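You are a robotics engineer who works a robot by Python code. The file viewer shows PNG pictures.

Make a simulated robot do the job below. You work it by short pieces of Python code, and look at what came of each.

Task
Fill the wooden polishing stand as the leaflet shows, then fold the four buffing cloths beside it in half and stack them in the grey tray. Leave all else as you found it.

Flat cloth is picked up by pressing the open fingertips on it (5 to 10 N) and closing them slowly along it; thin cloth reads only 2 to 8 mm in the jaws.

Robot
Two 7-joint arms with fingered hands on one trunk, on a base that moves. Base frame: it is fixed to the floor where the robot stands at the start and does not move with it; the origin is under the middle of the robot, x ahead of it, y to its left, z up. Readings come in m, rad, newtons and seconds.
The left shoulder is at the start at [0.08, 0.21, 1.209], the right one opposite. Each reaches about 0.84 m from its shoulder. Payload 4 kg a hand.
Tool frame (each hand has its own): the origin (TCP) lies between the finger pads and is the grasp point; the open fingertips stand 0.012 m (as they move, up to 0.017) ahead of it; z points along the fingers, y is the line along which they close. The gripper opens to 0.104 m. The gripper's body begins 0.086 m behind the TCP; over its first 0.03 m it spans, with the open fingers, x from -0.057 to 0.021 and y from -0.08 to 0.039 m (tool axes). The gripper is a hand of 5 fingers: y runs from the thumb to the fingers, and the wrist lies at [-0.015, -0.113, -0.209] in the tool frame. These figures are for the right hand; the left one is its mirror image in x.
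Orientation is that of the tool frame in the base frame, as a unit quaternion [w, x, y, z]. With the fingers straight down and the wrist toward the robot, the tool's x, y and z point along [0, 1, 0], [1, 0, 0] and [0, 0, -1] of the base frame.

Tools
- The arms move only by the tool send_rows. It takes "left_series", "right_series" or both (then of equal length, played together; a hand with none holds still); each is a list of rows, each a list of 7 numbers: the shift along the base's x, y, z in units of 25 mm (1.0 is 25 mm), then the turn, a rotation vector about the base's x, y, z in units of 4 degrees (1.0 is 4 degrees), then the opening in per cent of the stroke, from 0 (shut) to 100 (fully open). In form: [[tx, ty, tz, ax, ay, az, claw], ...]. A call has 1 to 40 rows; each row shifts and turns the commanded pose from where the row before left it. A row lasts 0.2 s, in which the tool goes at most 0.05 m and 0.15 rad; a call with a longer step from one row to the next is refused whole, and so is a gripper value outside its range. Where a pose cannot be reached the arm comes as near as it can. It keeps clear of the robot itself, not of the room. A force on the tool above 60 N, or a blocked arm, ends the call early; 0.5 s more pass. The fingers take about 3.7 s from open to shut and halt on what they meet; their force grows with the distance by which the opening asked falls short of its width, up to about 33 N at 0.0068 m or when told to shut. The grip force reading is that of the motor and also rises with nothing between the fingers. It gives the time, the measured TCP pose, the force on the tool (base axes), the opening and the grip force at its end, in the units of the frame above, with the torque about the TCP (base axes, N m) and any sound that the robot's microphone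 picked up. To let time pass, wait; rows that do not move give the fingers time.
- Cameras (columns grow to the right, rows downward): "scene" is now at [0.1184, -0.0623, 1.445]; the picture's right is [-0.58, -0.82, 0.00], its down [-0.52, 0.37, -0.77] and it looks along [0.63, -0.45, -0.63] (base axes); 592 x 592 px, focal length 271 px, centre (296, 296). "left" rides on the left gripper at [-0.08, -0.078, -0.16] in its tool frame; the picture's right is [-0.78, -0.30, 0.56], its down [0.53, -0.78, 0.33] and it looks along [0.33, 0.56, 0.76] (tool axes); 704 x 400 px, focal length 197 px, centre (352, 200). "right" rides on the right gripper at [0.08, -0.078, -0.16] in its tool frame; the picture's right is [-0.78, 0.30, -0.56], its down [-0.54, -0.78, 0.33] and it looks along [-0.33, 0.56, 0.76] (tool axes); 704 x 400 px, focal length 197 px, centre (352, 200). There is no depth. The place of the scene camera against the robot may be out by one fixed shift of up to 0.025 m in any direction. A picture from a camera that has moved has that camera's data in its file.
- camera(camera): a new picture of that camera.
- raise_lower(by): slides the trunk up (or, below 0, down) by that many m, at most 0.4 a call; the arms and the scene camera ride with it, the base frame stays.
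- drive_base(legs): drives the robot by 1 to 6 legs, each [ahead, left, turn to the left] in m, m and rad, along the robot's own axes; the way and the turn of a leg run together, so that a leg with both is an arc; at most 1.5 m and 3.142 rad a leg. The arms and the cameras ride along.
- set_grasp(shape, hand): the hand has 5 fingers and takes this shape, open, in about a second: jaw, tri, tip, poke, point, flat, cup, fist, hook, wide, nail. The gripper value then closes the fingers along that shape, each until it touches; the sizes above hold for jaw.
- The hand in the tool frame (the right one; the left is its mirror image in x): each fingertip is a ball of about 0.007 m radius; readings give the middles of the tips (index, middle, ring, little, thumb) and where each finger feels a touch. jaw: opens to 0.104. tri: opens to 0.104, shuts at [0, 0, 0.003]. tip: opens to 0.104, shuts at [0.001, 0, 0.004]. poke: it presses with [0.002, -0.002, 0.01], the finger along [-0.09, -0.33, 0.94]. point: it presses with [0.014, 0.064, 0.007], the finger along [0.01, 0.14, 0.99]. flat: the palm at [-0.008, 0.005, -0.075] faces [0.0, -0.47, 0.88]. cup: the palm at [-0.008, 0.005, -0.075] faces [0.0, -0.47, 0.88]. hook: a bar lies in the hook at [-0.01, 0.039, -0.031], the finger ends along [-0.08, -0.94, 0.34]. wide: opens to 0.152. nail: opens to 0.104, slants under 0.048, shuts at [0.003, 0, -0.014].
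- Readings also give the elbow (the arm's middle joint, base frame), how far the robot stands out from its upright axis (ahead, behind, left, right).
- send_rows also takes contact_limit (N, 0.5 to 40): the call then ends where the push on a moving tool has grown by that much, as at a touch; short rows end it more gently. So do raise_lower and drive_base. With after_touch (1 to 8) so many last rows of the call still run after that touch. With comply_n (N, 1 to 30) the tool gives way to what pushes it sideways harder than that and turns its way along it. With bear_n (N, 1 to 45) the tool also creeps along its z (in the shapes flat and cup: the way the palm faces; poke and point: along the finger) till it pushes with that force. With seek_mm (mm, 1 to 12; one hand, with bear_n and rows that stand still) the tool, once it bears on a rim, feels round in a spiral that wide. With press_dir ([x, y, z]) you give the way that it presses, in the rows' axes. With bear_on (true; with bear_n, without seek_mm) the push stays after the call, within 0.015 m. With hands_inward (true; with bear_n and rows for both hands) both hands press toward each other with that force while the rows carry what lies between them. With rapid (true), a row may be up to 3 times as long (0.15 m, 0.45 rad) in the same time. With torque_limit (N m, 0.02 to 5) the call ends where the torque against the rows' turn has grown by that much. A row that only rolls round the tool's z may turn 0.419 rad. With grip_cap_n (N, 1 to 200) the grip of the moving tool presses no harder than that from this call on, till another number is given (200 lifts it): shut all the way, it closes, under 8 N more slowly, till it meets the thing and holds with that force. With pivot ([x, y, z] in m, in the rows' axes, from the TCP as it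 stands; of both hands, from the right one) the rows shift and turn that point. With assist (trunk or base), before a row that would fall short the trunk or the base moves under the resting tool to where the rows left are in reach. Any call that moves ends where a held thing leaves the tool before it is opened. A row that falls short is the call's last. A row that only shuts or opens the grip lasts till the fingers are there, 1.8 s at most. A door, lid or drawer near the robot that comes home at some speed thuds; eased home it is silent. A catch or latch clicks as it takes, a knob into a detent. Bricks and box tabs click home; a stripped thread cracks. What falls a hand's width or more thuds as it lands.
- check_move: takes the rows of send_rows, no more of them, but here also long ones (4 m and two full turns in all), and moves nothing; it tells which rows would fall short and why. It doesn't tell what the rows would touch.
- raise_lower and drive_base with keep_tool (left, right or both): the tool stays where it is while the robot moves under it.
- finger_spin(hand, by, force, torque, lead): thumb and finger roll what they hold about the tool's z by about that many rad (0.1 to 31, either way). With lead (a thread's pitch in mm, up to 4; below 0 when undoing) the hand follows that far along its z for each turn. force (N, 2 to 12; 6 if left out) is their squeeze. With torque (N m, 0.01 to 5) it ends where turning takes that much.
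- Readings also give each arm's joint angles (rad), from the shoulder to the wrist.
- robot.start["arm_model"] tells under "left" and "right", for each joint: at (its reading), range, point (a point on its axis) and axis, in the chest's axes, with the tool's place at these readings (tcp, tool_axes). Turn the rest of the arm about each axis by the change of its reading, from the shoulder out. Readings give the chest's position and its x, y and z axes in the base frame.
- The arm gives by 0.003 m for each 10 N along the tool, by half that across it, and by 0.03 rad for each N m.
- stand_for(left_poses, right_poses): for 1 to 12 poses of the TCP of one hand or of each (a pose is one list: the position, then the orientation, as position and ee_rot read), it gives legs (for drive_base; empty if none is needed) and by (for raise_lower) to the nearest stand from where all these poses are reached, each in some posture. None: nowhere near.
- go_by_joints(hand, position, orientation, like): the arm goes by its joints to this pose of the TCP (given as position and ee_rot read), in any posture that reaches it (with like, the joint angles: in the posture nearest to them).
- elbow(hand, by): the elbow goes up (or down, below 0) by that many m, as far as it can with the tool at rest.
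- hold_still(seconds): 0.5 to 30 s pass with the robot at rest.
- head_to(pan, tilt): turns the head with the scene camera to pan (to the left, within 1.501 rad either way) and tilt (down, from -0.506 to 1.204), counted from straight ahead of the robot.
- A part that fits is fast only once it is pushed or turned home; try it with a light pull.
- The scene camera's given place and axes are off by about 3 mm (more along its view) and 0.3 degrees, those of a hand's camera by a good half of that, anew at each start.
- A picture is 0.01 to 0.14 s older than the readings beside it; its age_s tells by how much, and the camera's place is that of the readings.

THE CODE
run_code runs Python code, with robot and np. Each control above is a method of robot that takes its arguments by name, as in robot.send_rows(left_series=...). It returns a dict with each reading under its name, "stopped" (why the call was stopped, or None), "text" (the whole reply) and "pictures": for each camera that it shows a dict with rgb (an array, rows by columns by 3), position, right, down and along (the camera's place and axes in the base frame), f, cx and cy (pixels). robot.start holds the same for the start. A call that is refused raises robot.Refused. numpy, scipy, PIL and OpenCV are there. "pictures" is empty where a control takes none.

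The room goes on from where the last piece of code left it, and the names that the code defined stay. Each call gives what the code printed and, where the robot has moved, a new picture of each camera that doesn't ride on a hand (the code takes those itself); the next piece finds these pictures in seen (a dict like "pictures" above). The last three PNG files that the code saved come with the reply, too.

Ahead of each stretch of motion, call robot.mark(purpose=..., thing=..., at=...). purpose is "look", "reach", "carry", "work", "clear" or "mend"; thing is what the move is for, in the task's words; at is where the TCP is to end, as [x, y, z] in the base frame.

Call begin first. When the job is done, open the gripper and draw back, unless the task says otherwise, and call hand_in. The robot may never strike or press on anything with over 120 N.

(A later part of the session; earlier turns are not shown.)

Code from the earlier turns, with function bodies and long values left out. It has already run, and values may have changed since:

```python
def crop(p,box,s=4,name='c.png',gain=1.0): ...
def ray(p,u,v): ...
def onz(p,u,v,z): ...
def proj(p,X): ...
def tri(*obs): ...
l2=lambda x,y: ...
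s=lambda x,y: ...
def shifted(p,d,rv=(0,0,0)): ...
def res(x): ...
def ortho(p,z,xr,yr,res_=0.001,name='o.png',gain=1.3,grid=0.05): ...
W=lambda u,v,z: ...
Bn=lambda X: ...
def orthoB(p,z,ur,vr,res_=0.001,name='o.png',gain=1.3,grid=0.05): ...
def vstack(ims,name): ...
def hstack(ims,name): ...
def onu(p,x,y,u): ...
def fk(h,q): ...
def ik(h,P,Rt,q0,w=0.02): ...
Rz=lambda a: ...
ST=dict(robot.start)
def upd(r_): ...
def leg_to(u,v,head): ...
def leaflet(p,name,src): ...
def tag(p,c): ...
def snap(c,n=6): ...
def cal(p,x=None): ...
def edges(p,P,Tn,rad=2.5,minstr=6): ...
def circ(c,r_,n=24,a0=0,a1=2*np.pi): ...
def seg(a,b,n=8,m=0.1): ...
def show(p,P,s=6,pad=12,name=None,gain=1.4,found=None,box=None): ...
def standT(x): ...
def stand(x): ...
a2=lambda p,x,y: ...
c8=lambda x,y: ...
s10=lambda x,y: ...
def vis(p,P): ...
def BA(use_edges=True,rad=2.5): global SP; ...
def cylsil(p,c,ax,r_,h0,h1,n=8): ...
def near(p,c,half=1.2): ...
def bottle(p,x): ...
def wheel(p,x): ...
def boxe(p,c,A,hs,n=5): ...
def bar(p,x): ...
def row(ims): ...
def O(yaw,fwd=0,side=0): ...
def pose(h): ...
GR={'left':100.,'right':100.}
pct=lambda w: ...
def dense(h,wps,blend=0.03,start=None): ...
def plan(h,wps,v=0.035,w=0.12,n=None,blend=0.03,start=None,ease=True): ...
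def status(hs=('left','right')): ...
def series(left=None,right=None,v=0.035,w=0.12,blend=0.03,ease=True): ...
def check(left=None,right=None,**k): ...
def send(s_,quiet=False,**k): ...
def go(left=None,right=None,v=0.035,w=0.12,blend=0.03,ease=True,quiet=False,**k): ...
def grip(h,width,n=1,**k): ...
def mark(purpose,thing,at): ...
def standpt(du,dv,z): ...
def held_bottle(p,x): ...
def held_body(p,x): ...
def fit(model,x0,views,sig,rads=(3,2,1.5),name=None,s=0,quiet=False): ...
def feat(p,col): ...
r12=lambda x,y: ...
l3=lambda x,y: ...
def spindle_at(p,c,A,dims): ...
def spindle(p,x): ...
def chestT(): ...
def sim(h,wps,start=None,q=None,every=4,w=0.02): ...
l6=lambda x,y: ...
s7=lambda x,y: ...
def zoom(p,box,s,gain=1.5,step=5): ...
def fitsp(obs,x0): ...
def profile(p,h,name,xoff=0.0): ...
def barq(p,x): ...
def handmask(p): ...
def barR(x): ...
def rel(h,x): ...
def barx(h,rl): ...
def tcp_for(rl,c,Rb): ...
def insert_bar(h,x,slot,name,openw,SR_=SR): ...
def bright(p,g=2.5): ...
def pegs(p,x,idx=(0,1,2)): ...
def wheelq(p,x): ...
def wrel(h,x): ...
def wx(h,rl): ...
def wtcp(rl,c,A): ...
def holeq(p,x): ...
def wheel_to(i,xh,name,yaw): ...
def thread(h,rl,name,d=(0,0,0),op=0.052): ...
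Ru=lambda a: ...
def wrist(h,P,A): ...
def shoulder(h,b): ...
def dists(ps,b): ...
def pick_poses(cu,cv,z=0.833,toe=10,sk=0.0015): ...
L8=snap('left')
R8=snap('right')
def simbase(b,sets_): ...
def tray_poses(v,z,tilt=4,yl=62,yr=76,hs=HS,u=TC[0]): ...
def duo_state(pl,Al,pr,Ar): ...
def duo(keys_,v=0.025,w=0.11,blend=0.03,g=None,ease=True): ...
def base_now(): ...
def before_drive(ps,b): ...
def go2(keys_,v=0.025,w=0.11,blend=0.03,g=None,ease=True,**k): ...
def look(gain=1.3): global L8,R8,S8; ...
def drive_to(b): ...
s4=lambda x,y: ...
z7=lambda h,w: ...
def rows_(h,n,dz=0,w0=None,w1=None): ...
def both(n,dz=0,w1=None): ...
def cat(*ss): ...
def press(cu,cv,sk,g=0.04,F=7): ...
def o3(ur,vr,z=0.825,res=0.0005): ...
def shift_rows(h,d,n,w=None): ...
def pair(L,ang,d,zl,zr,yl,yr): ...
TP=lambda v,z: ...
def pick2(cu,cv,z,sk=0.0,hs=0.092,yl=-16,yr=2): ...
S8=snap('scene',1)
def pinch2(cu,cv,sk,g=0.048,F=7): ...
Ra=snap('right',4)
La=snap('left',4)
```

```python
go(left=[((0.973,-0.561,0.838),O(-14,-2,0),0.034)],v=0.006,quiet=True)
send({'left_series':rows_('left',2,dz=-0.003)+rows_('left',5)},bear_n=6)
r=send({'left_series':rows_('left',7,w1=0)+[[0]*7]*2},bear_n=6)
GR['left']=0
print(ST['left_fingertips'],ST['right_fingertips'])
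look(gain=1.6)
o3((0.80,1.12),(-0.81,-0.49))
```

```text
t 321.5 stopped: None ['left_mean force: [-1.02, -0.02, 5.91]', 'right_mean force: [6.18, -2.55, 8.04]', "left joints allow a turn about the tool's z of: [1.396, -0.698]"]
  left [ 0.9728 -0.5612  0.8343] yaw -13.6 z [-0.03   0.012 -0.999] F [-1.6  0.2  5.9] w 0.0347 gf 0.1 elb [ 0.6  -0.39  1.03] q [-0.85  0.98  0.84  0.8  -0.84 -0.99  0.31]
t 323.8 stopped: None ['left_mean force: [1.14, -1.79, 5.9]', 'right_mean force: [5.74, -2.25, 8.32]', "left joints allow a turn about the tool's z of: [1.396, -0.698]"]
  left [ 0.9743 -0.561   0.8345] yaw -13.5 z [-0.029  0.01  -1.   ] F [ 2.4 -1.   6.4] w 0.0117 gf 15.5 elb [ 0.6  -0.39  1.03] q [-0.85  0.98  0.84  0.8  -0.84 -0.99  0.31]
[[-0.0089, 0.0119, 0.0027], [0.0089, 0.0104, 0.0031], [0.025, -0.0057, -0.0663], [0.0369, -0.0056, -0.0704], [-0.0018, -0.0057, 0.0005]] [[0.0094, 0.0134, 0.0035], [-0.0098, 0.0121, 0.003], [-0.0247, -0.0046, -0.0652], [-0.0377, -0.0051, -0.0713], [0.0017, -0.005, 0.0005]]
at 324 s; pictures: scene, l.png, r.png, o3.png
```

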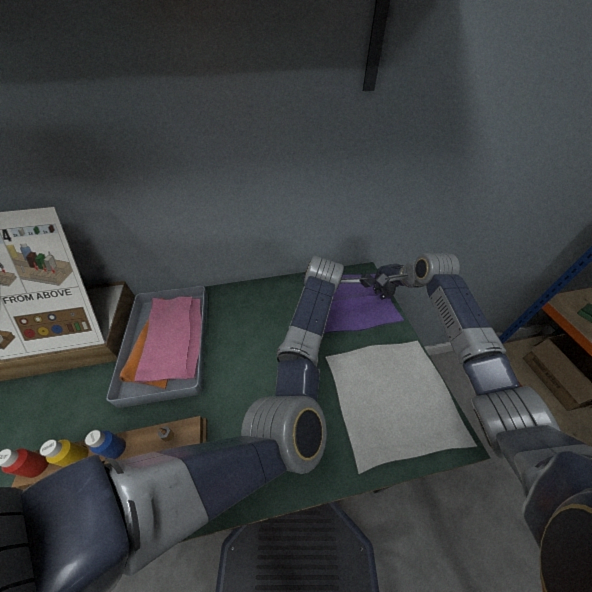

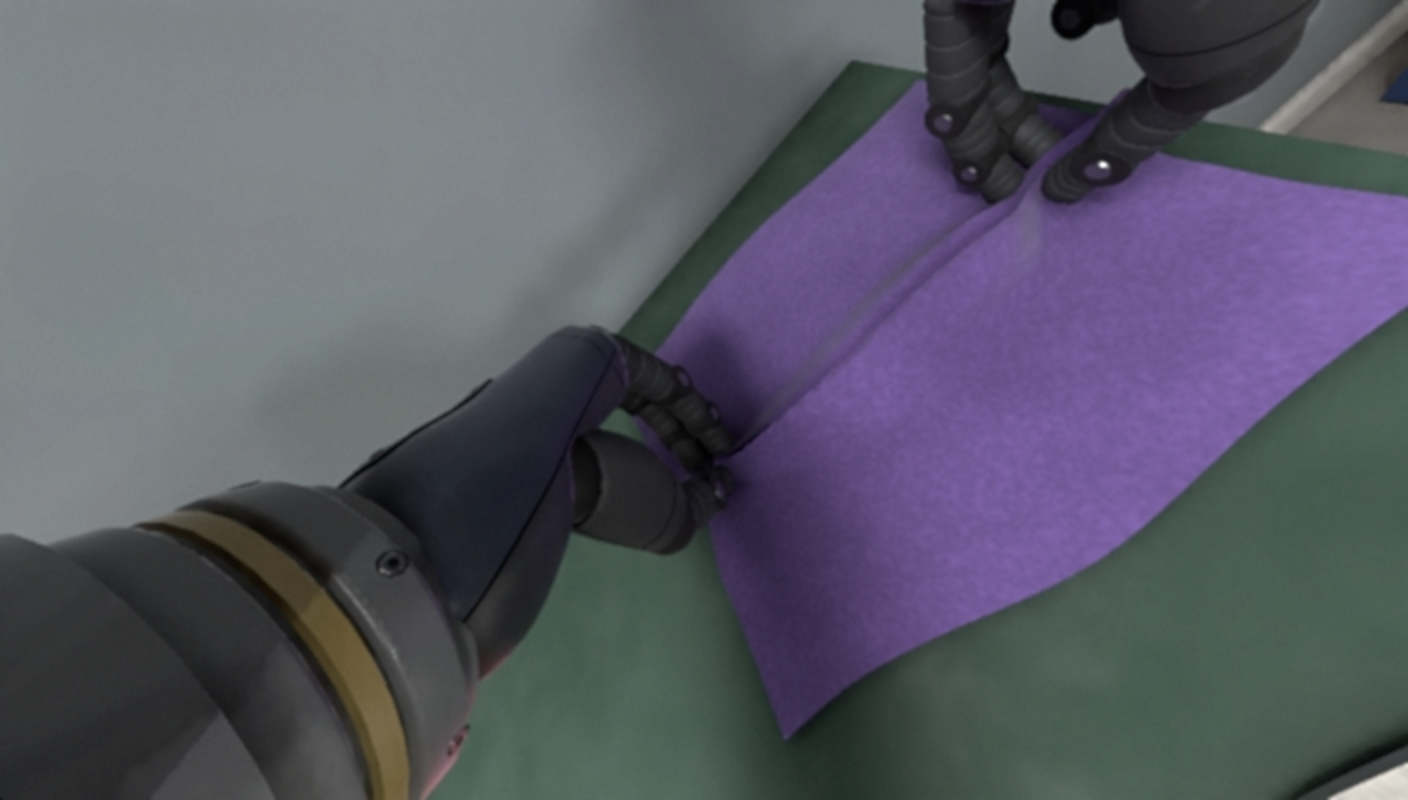

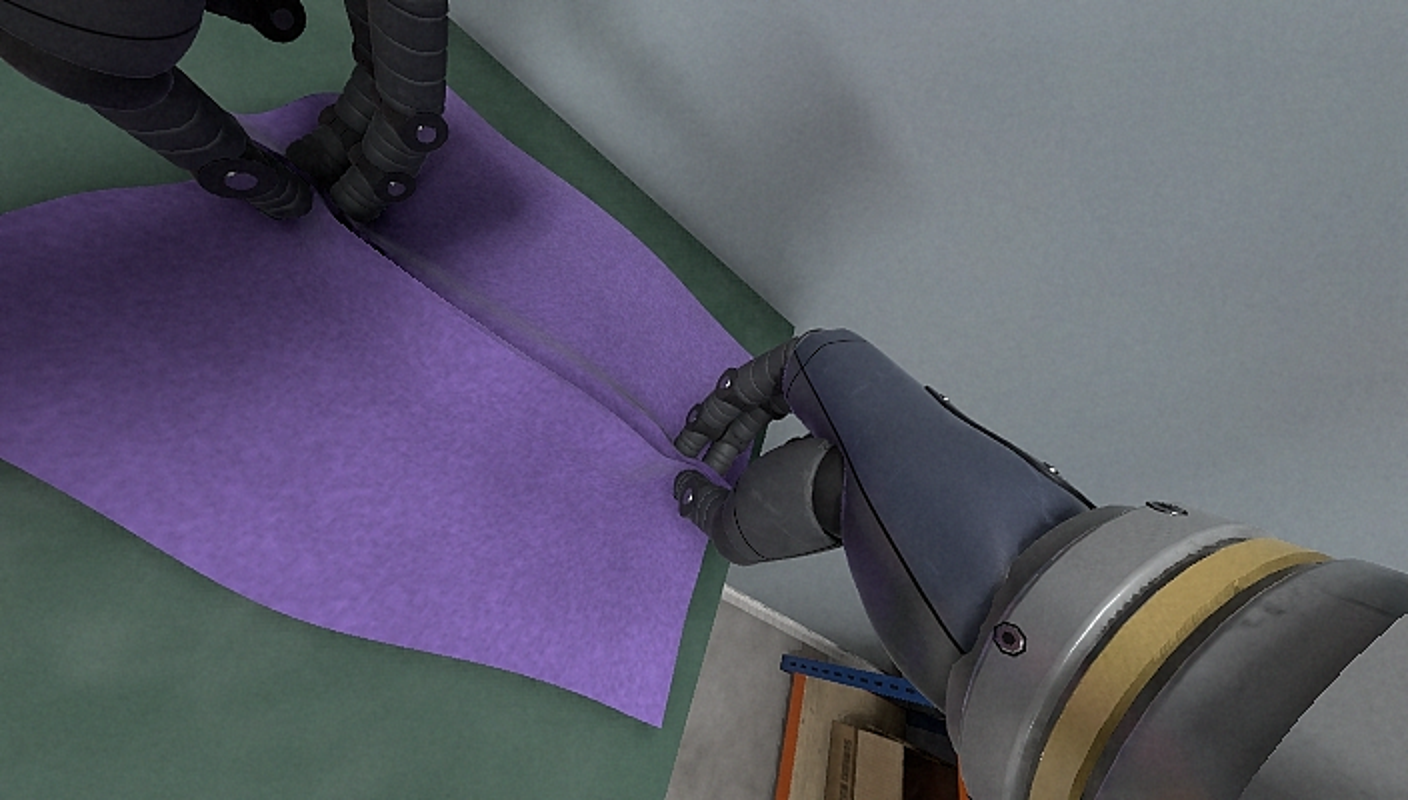

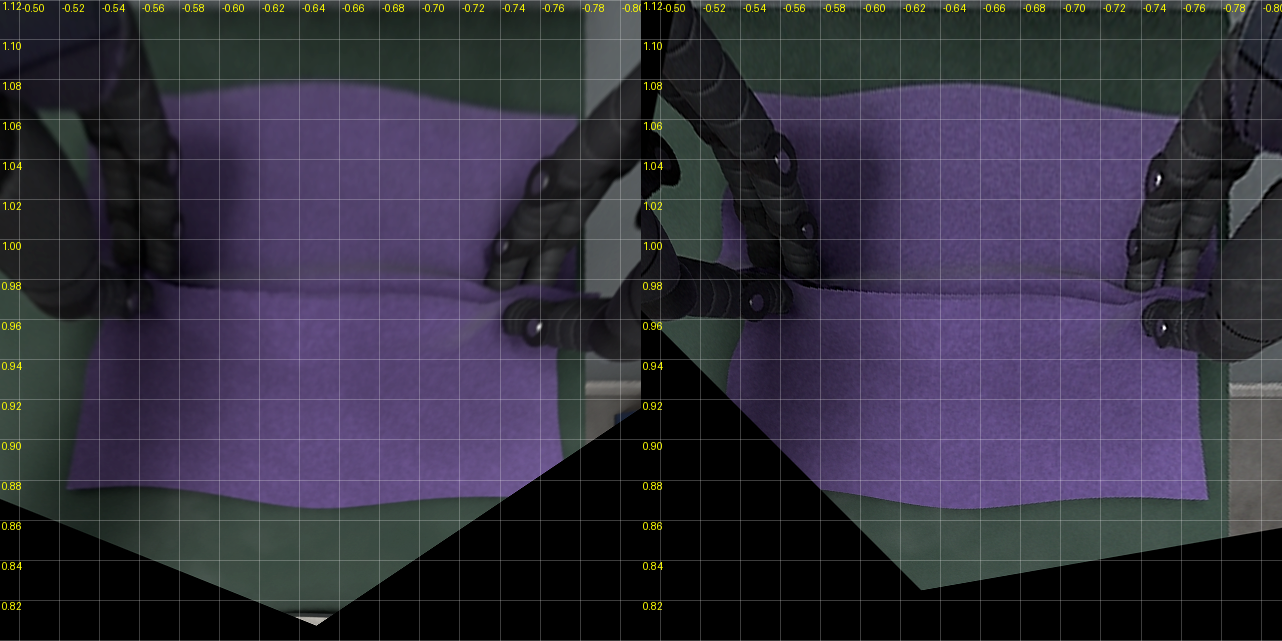

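```python
mark('carry','purple buffing cloth',(0.938,-0.105,0.88))
go2([pick2(0.969,-0.6525,0.87,sk=0.004,hs=0.089,yl=-16,yr=2),pick2(0.965,-0.645,0.985,sk=0.004,hs=0.088,yl=-18,yr=1)],v=0.015)
print(ST['left_fingertips'],ST['right_fingertips'])
look(gain=1.7)
TB=(0.382,-0.285,15)
print(before_drive(TP(-0.315,0.985),TB))
```

```text
t 326.8 stopped: None ["left joints allow a turn about the tool's z of: [1.571, -1.047]", "right joints allow a turn about the tool's z of: [2.094, -1.222]"]
  left [ 0.9673 -0.5568  0.9821] yaw -18.4 z [-0.007  0.001 -1.   ] F [ 0.8 -1.4 -0.9] w 0.0071 gf 15.6 elb [ 0.6  -0.42  1.07] q [-0.9   1.14  0.79  1.07 -0.8  -1.3   0.05]
  right [ 0.9575 -0.7329  0.9777] yaw 1.3 z [-0.017  0.    -1.   ] F [-0.8  1.4 -4. ] w 0.01 gf 15.9 elb [ 0.58 -0.76  1.04] q [ 0.54  1.04 -0.72  1.23  0.69 -1.4  -0.01]
[[-0.0074, 0.0112, 0.0037], [0.0081, 0.0101, 0.0036], [0.025, -0.0057, -0.0663], [0.0369, -0.0056, -0.0704], [-0.0022, -0.0057, 0.0016]] [[0.0093, 0.0117, 0.0036], [-0.0102, 0.0108, 0.0031], [-0.0247, -0.0046, -0.0652], [-0.0377, -0.0051, -0.0713], [0.0012, -0.0056, 0.0015]]
{'left': (array([ 0.7795, -0.5924,  0.985 ]), array([[-0.5769,  0.8162,  0.0315],
       [ 0.8162,  0.5744,  0.0623],
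       [ 0.0327,  0.0616, -0.9976]])), 'right': (array([ 0.9339, -0.6771,  0.985 ]), array([[-0.7572,  0.6524,  0.0315],
       [ 0.653 ,  0.7548,  0.0623],
       [ 0.0169,  0.0677, -0.9976]]))}
at 329 s; pictures: scene, l.png, r.png
```

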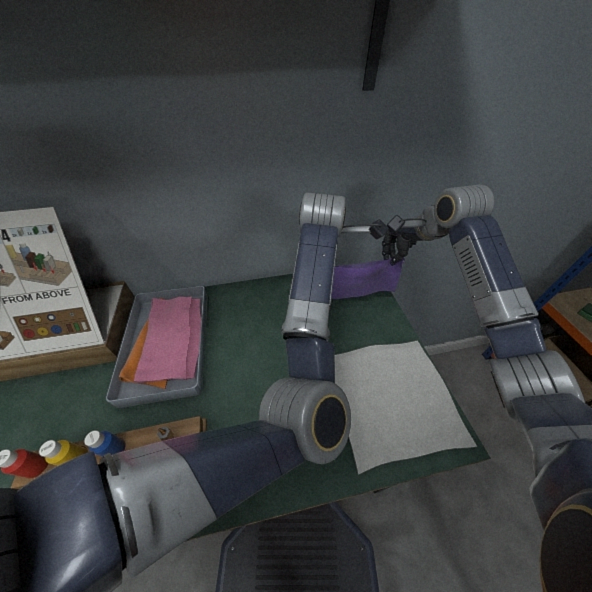

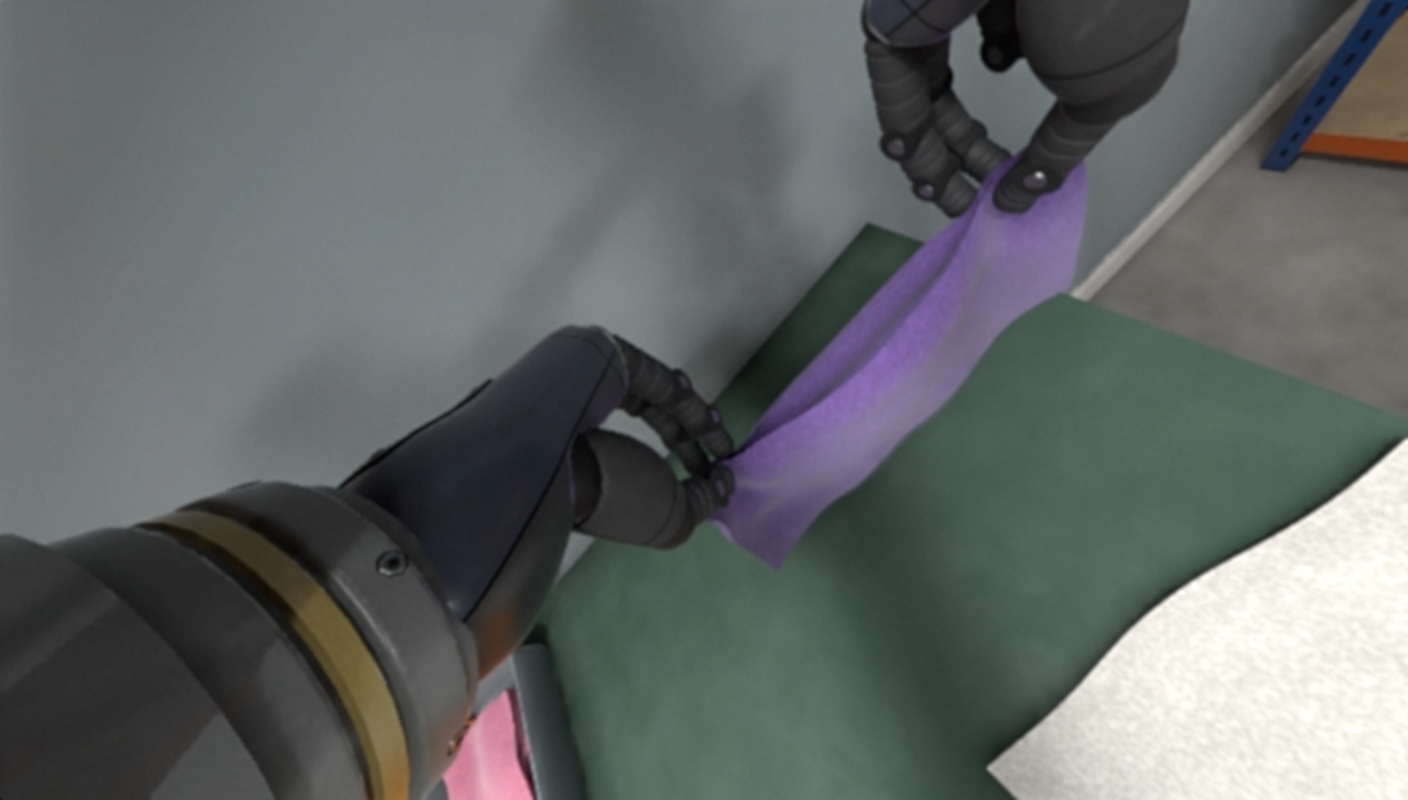

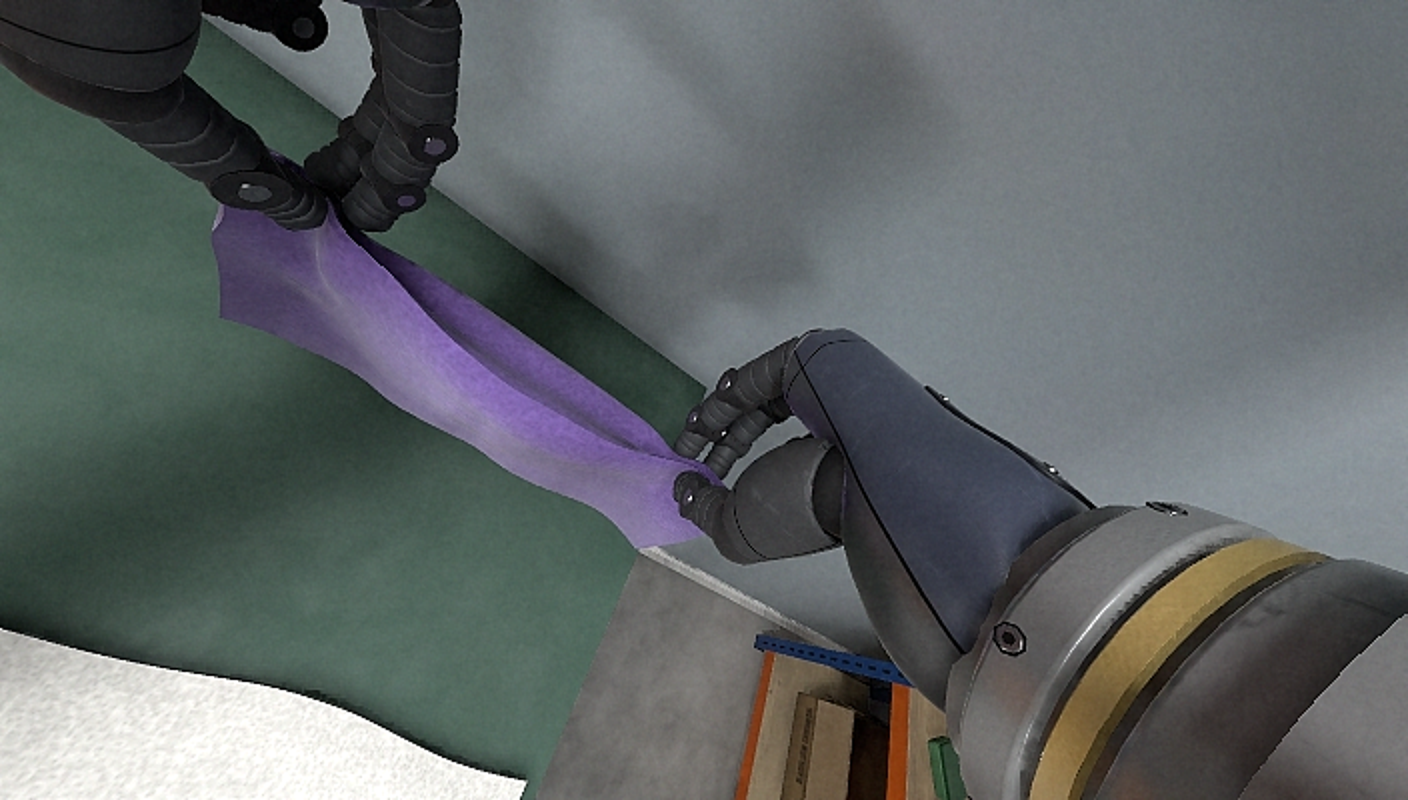

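```python
r=go2([before_drive(TP(-0.315,0.975),TB)],v=0.02,w=0.085)
if not ST['stopped']:
    drive_to(TB)
print(ST['left_fingertips'],ST['right_fingertips'])
look(gain=1.7)
crop(S8,(290,230,470,410),5,'c3.png',gain=1.9)
```

```text
t 332.1 stopped: None ["left joints allow a turn about the tool's z of: [3.84, -0.524]", "right joints allow a turn about the tool's z of: [0.873, -0.698]"]
  left [ 0.7797 -0.5931  0.9755] yaw 35.4 z [ 0.036  0.062 -0.997] F [1.2 0.7 1. ] w 0.0063 gf 15.5 elb [ 0.49 -0.44  1.07] q [-1.32  1.13  0.7   0.95 -1.4  -1.83  1.33]
  right [ 0.9329 -0.6775  0.975 ] yaw 49.3 z [ 0.029  0.059 -0.998] F [ 0.4  0.4 -2. ] w 0.01 gf 15.8 elb [ 0.59 -0.76  1.05] q [ 0.52  1.06 -0.64  1.07  1.18 -1.53 -0.87]
t 334.6 stopped: None []
  left [ 0.8489 -0.3085  0.9746] yaw 62.4 z [ 0.002  0.07  -0.998] F [ 1.2 -1.5 -0.7] w 0.0048 gf 16.2 elb [ 0.52 -0.3   1.07] q [-1.32  1.13  0.7   0.95 -1.4  -1.83  1.33]
  right [ 1.0241 -0.3145  0.9753] yaw 76.2 z [ 0.002  0.074 -0.997] F [-3.  -0.4 -0.2] w 0.0095 gf 16.1 elb [ 0.76 -0.54  1.05] q [ 0.52  1.06 -0.63  1.07  1.18 -1.53 -0.88]
base [ 0.384 -0.29  15.065]
[[-0.0088, 0.0074, 0.0031], [0.0074, 0.0106, 0.0042], [0.025, -0.0057, -0.0663], [0.0369, -0.0056, -0.0704], [0.0021, -0.0062, 0.0017]] [[0.0073, 0.0129, 0.0047], [-0.0106, 0.0092, 0.0034], [-0.0247, -0.0046, -0.0652], [-0.0377, -0.0051, -0.0713], [0.0059, -0.0048, 0.0017]]
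at 336 s; pictures: scene, l.png, r.png, c3.png
```

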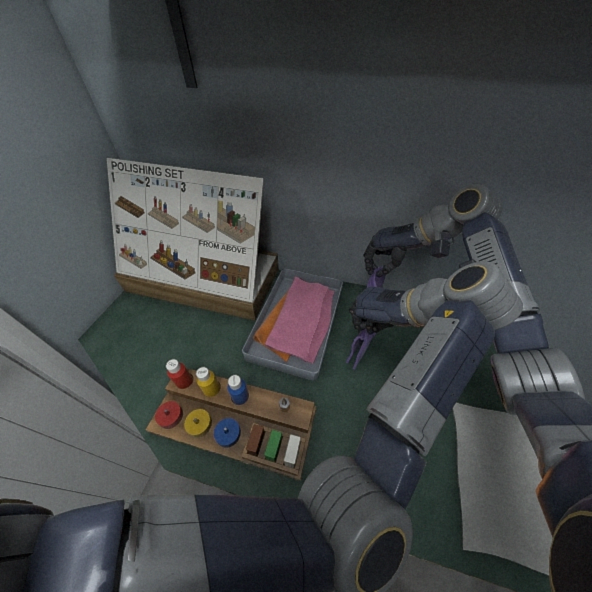

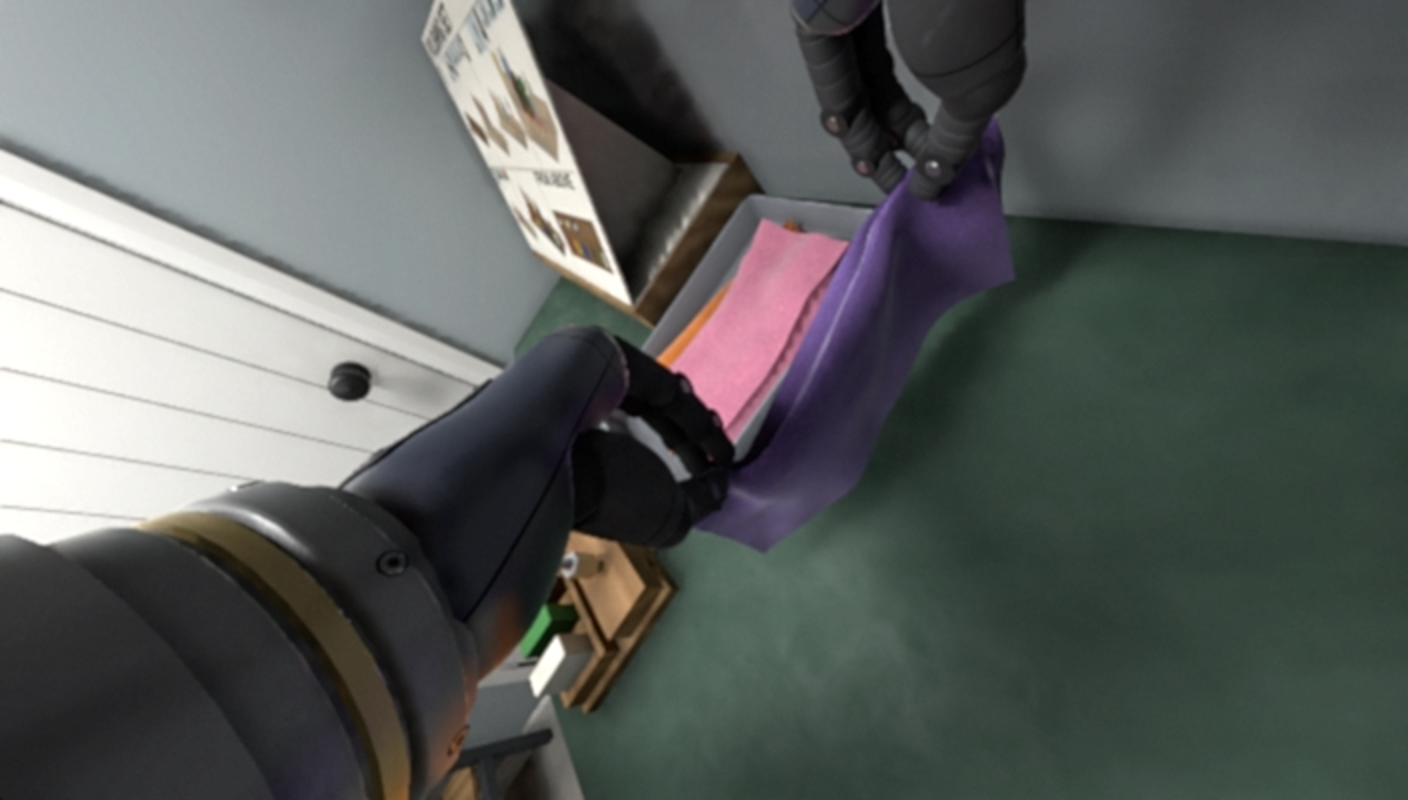

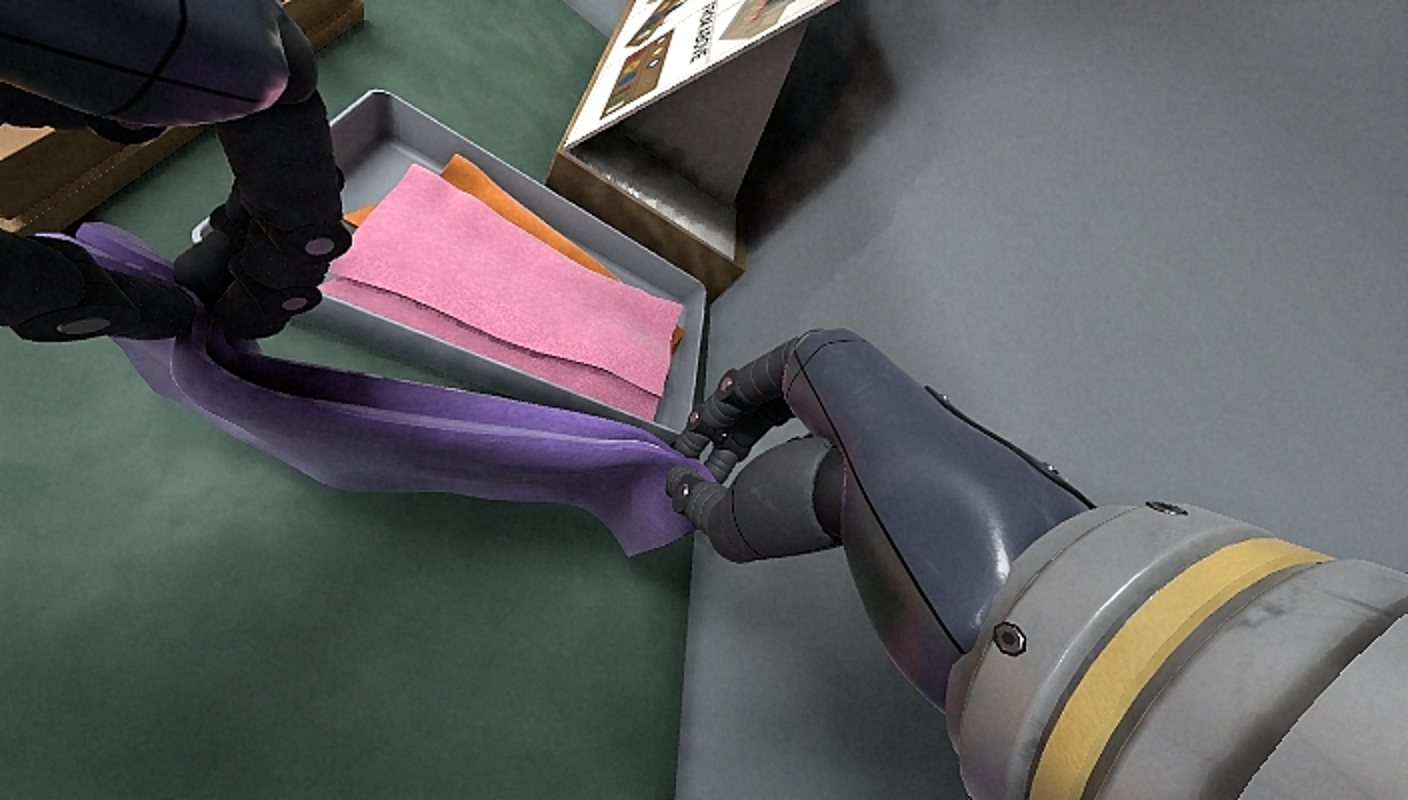

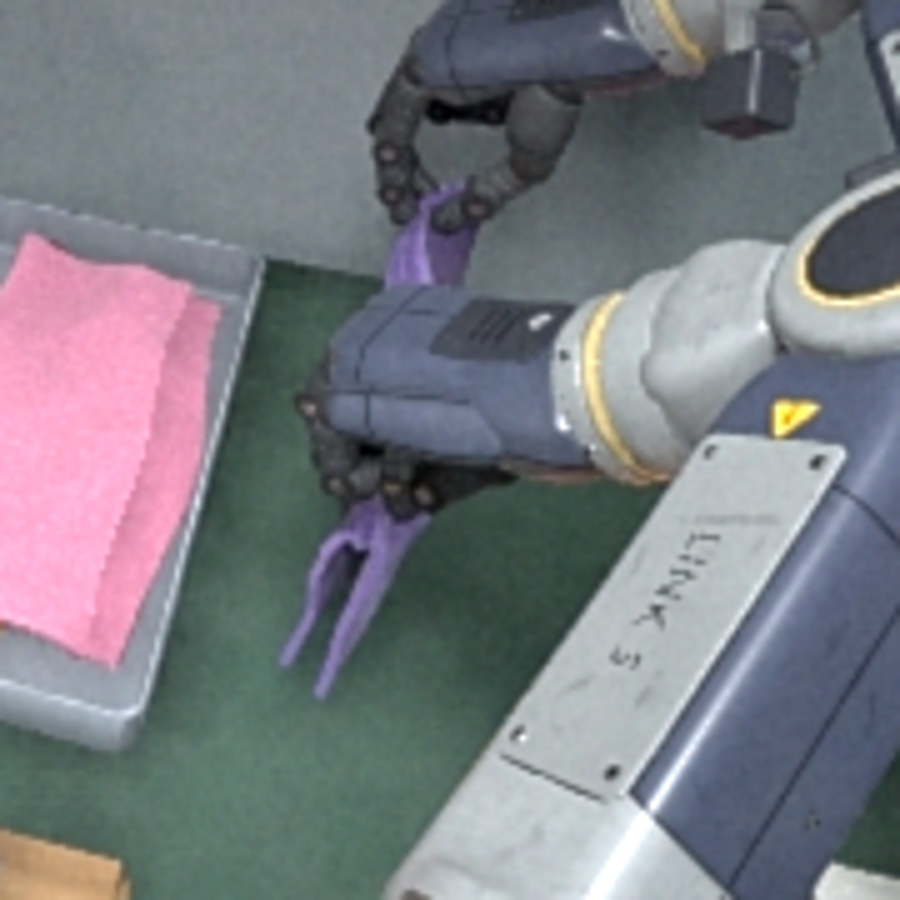

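```python
P,e=tri(a2(L8,1014,280),a2(R8,629,556));print(Bn(P),e)
go2([TP(-0.275,0.948),TP(-0.20,0.937),TP(-0.145,0.912),TP(-0.115,0.882)],v=0.014)
look(gain=1.5)
o3((0.76,1.11),(-0.27,-0.02),z=0.855,res=0.0004)
```

```text
[ 1.0425 -0.3388  0.8669] [[0.8, -0.4], [-0.4, -0.5]]
t 339.6 stopped: None ["left joints allow a turn about the tool's z of: [2.618, -1.92]", "right joints allow a turn about the tool's z of: [1.047, -0.349]"]
  left [ 0.8499 -0.1124  0.8822] yaw 61.8 z [ 0.003  0.07  -0.998] F [-0.  -1.9  0.7] w 0.0048 gf 16.3 elb [ 0.5  -0.22  0.97] q [-1.2   0.71  0.85  1.44 -1.18 -1.56  0.99]
  right [ 1.0258 -0.1184  0.882 ] yaw 76.2 z [ 0.004  0.074 -0.997] F [-0.2  0.   0.1] w 0.0095 gf 16.1 elb [ 0.77 -0.42  1.05] q [ 0.04  1.09 -0.65  0.63  1.09 -1.11 -0.85]
at 340 s; pictures: scene, l.png, r.png, o3.png
```

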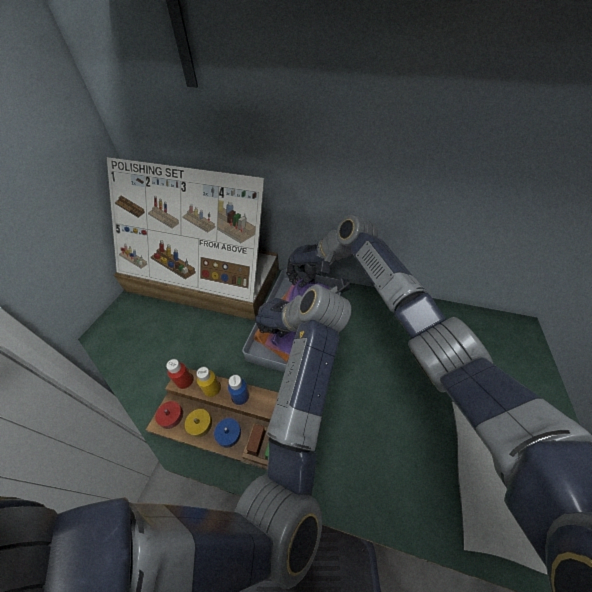

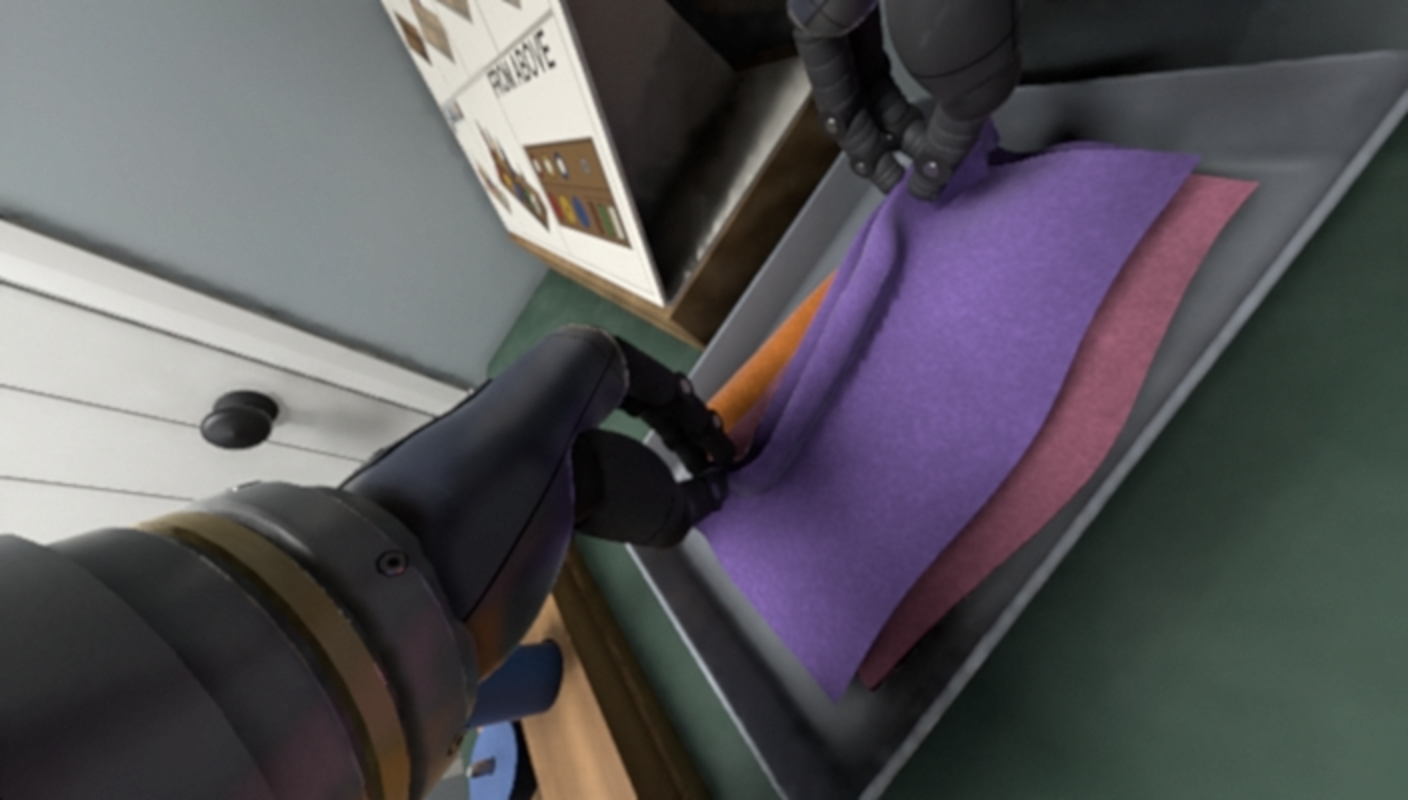

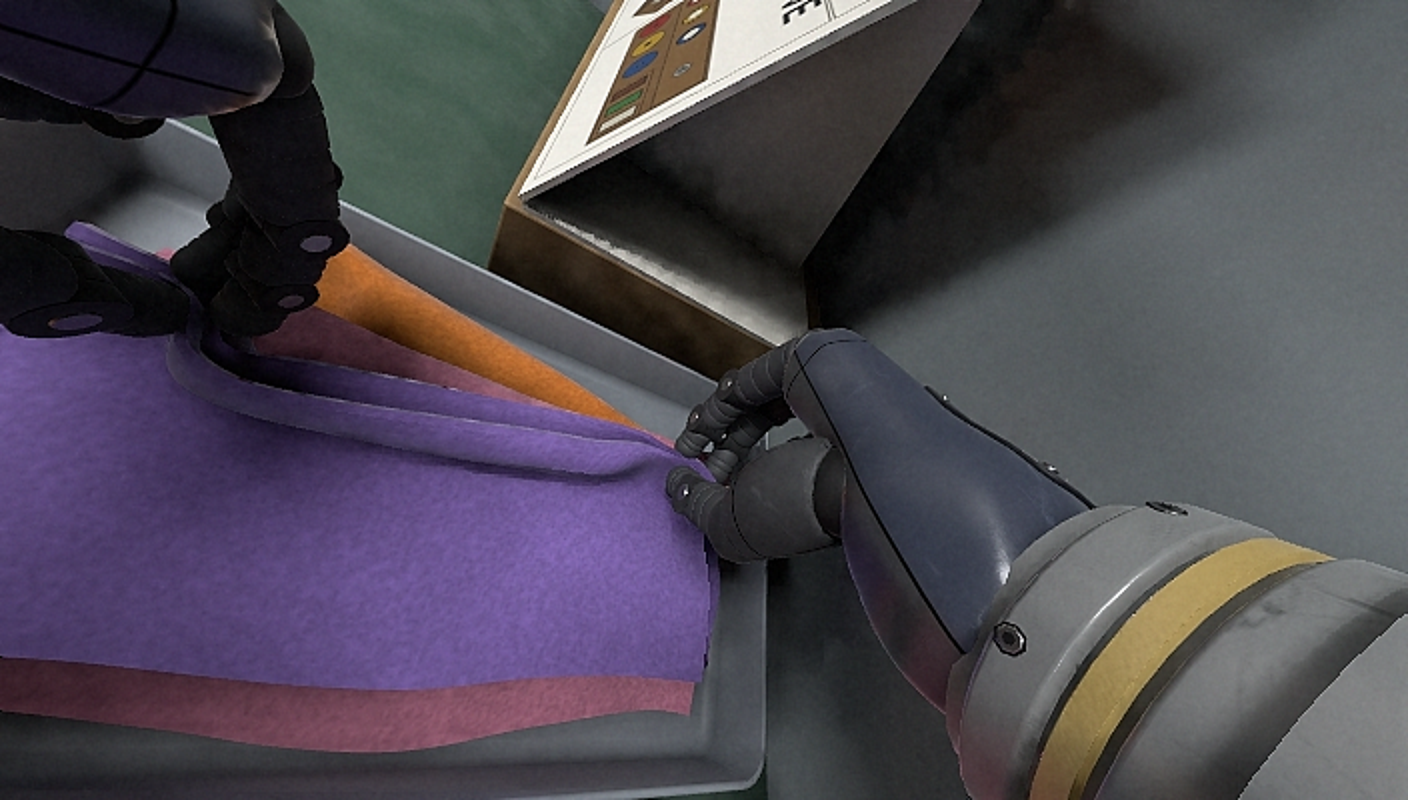

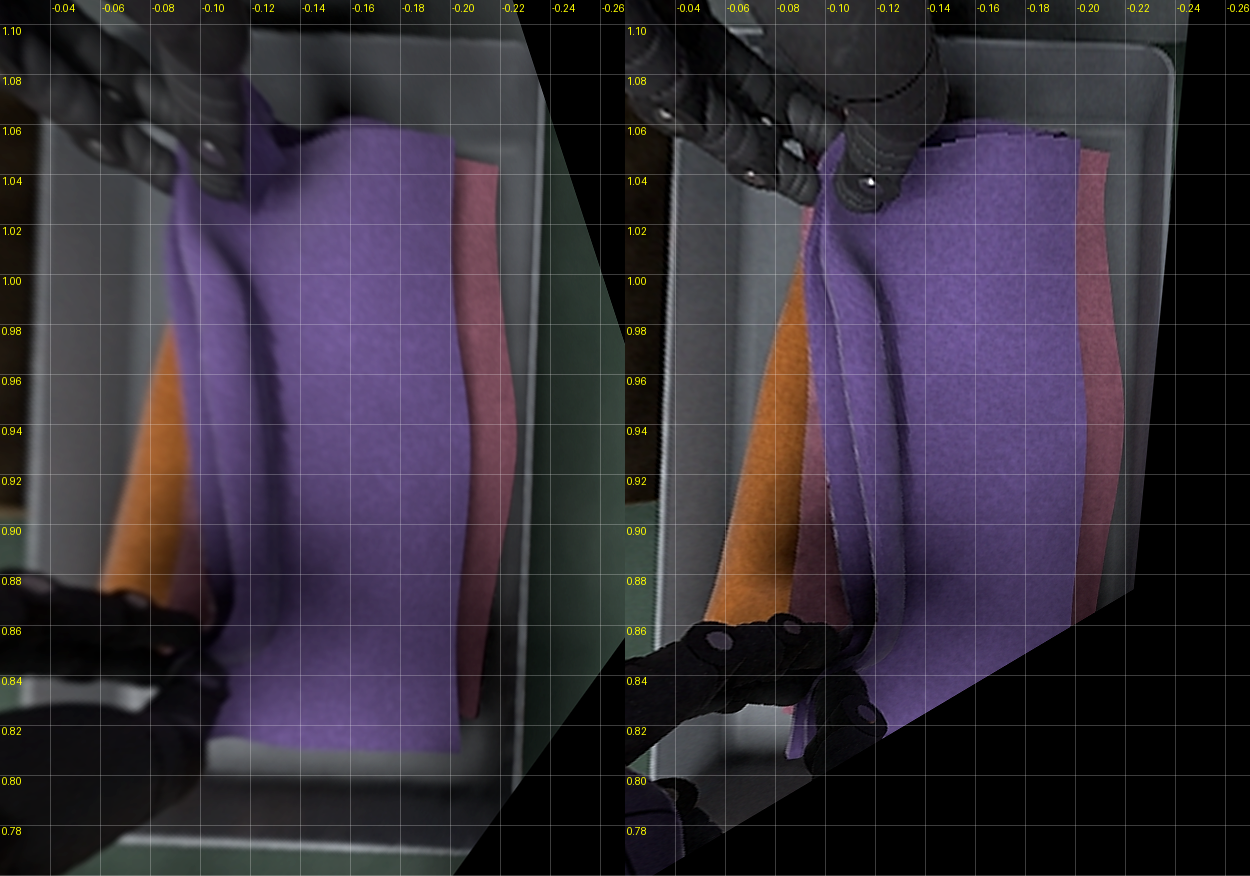

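```python
mark('clear','purple buffing cloth',(0.91,-0.17,0.96))
r=send({'left_series':z7('left',0.032)*1,'right_series':z7('right',0.032)*1})
GR['left']=GR['right']=pct(0.032)
go2([TP(-0.114,0.915),tray_poses(-0.16,0.96,u=0.92)],v=0.018)
look(gain=1.5)
o3((0.76,1.11),(-0.27,-0.02),z=0.858,res=0.0004)
```

```text
t 340.8 stopped: None ['left_mean force: [-0.87, -1.64, 0.73]', 'right_mean force: [0.11, -0.22, 0.01]', "left joints allow a turn about the tool's z of: [2.618, -1.92]", "right joints allow a turn about the tool's z of: [1.047, -0.349]"]
  left [ 0.8498 -0.1124  0.8823] yaw 61.8 z [ 0.003  0.07  -0.998] F [-0.7 -1.8  0.8] w 0.0335 gf 0.1 elb [ 0.5  -0.22  0.97] q [-1.2   0.71  0.85  1.44 -1.18 -1.56  0.99]
  right [ 1.0261 -0.118   0.8822] yaw 76.3 z [ 0.004  0.074 -0.997] F [ 0.4 -0.3  0. ] w 0.0338 gf 0.1 elb [ 0.77 -0.42  1.06] q [ 0.04  1.09 -0.64  0.63  1.09 -1.1  -0.86]
t 342.9 stopped: None ["left joints allow a turn about the tool's z of: [2.094, -1.92]", "right joints allow a turn about the tool's z of: [1.396, -0.698]"]
  left [ 0.8284 -0.1567  0.9599] yaw 61.8 z [ 0.003  0.07  -0.998] F [ 0.1 -1.6  1.3] w 0.0335 gf 0.0 elb [ 0.51 -0.25  1.  ] q [-1.28  0.84  0.77  1.52 -1.31 -1.74  0.92]
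  right [ 1.0121 -0.1632  0.9598] yaw 75.9 z [-0.004  0.07  -0.998] F [ 0.5  1.6 -1.6] w 0.0338 gf 0.0 elb [ 0.77 -0.46  1.06] q [ 0.2   1.1  -0.68  0.94  1.09 -1.32 -0.69]
at 343 s; pictures: scene, l.png, r.png, o3.png
```

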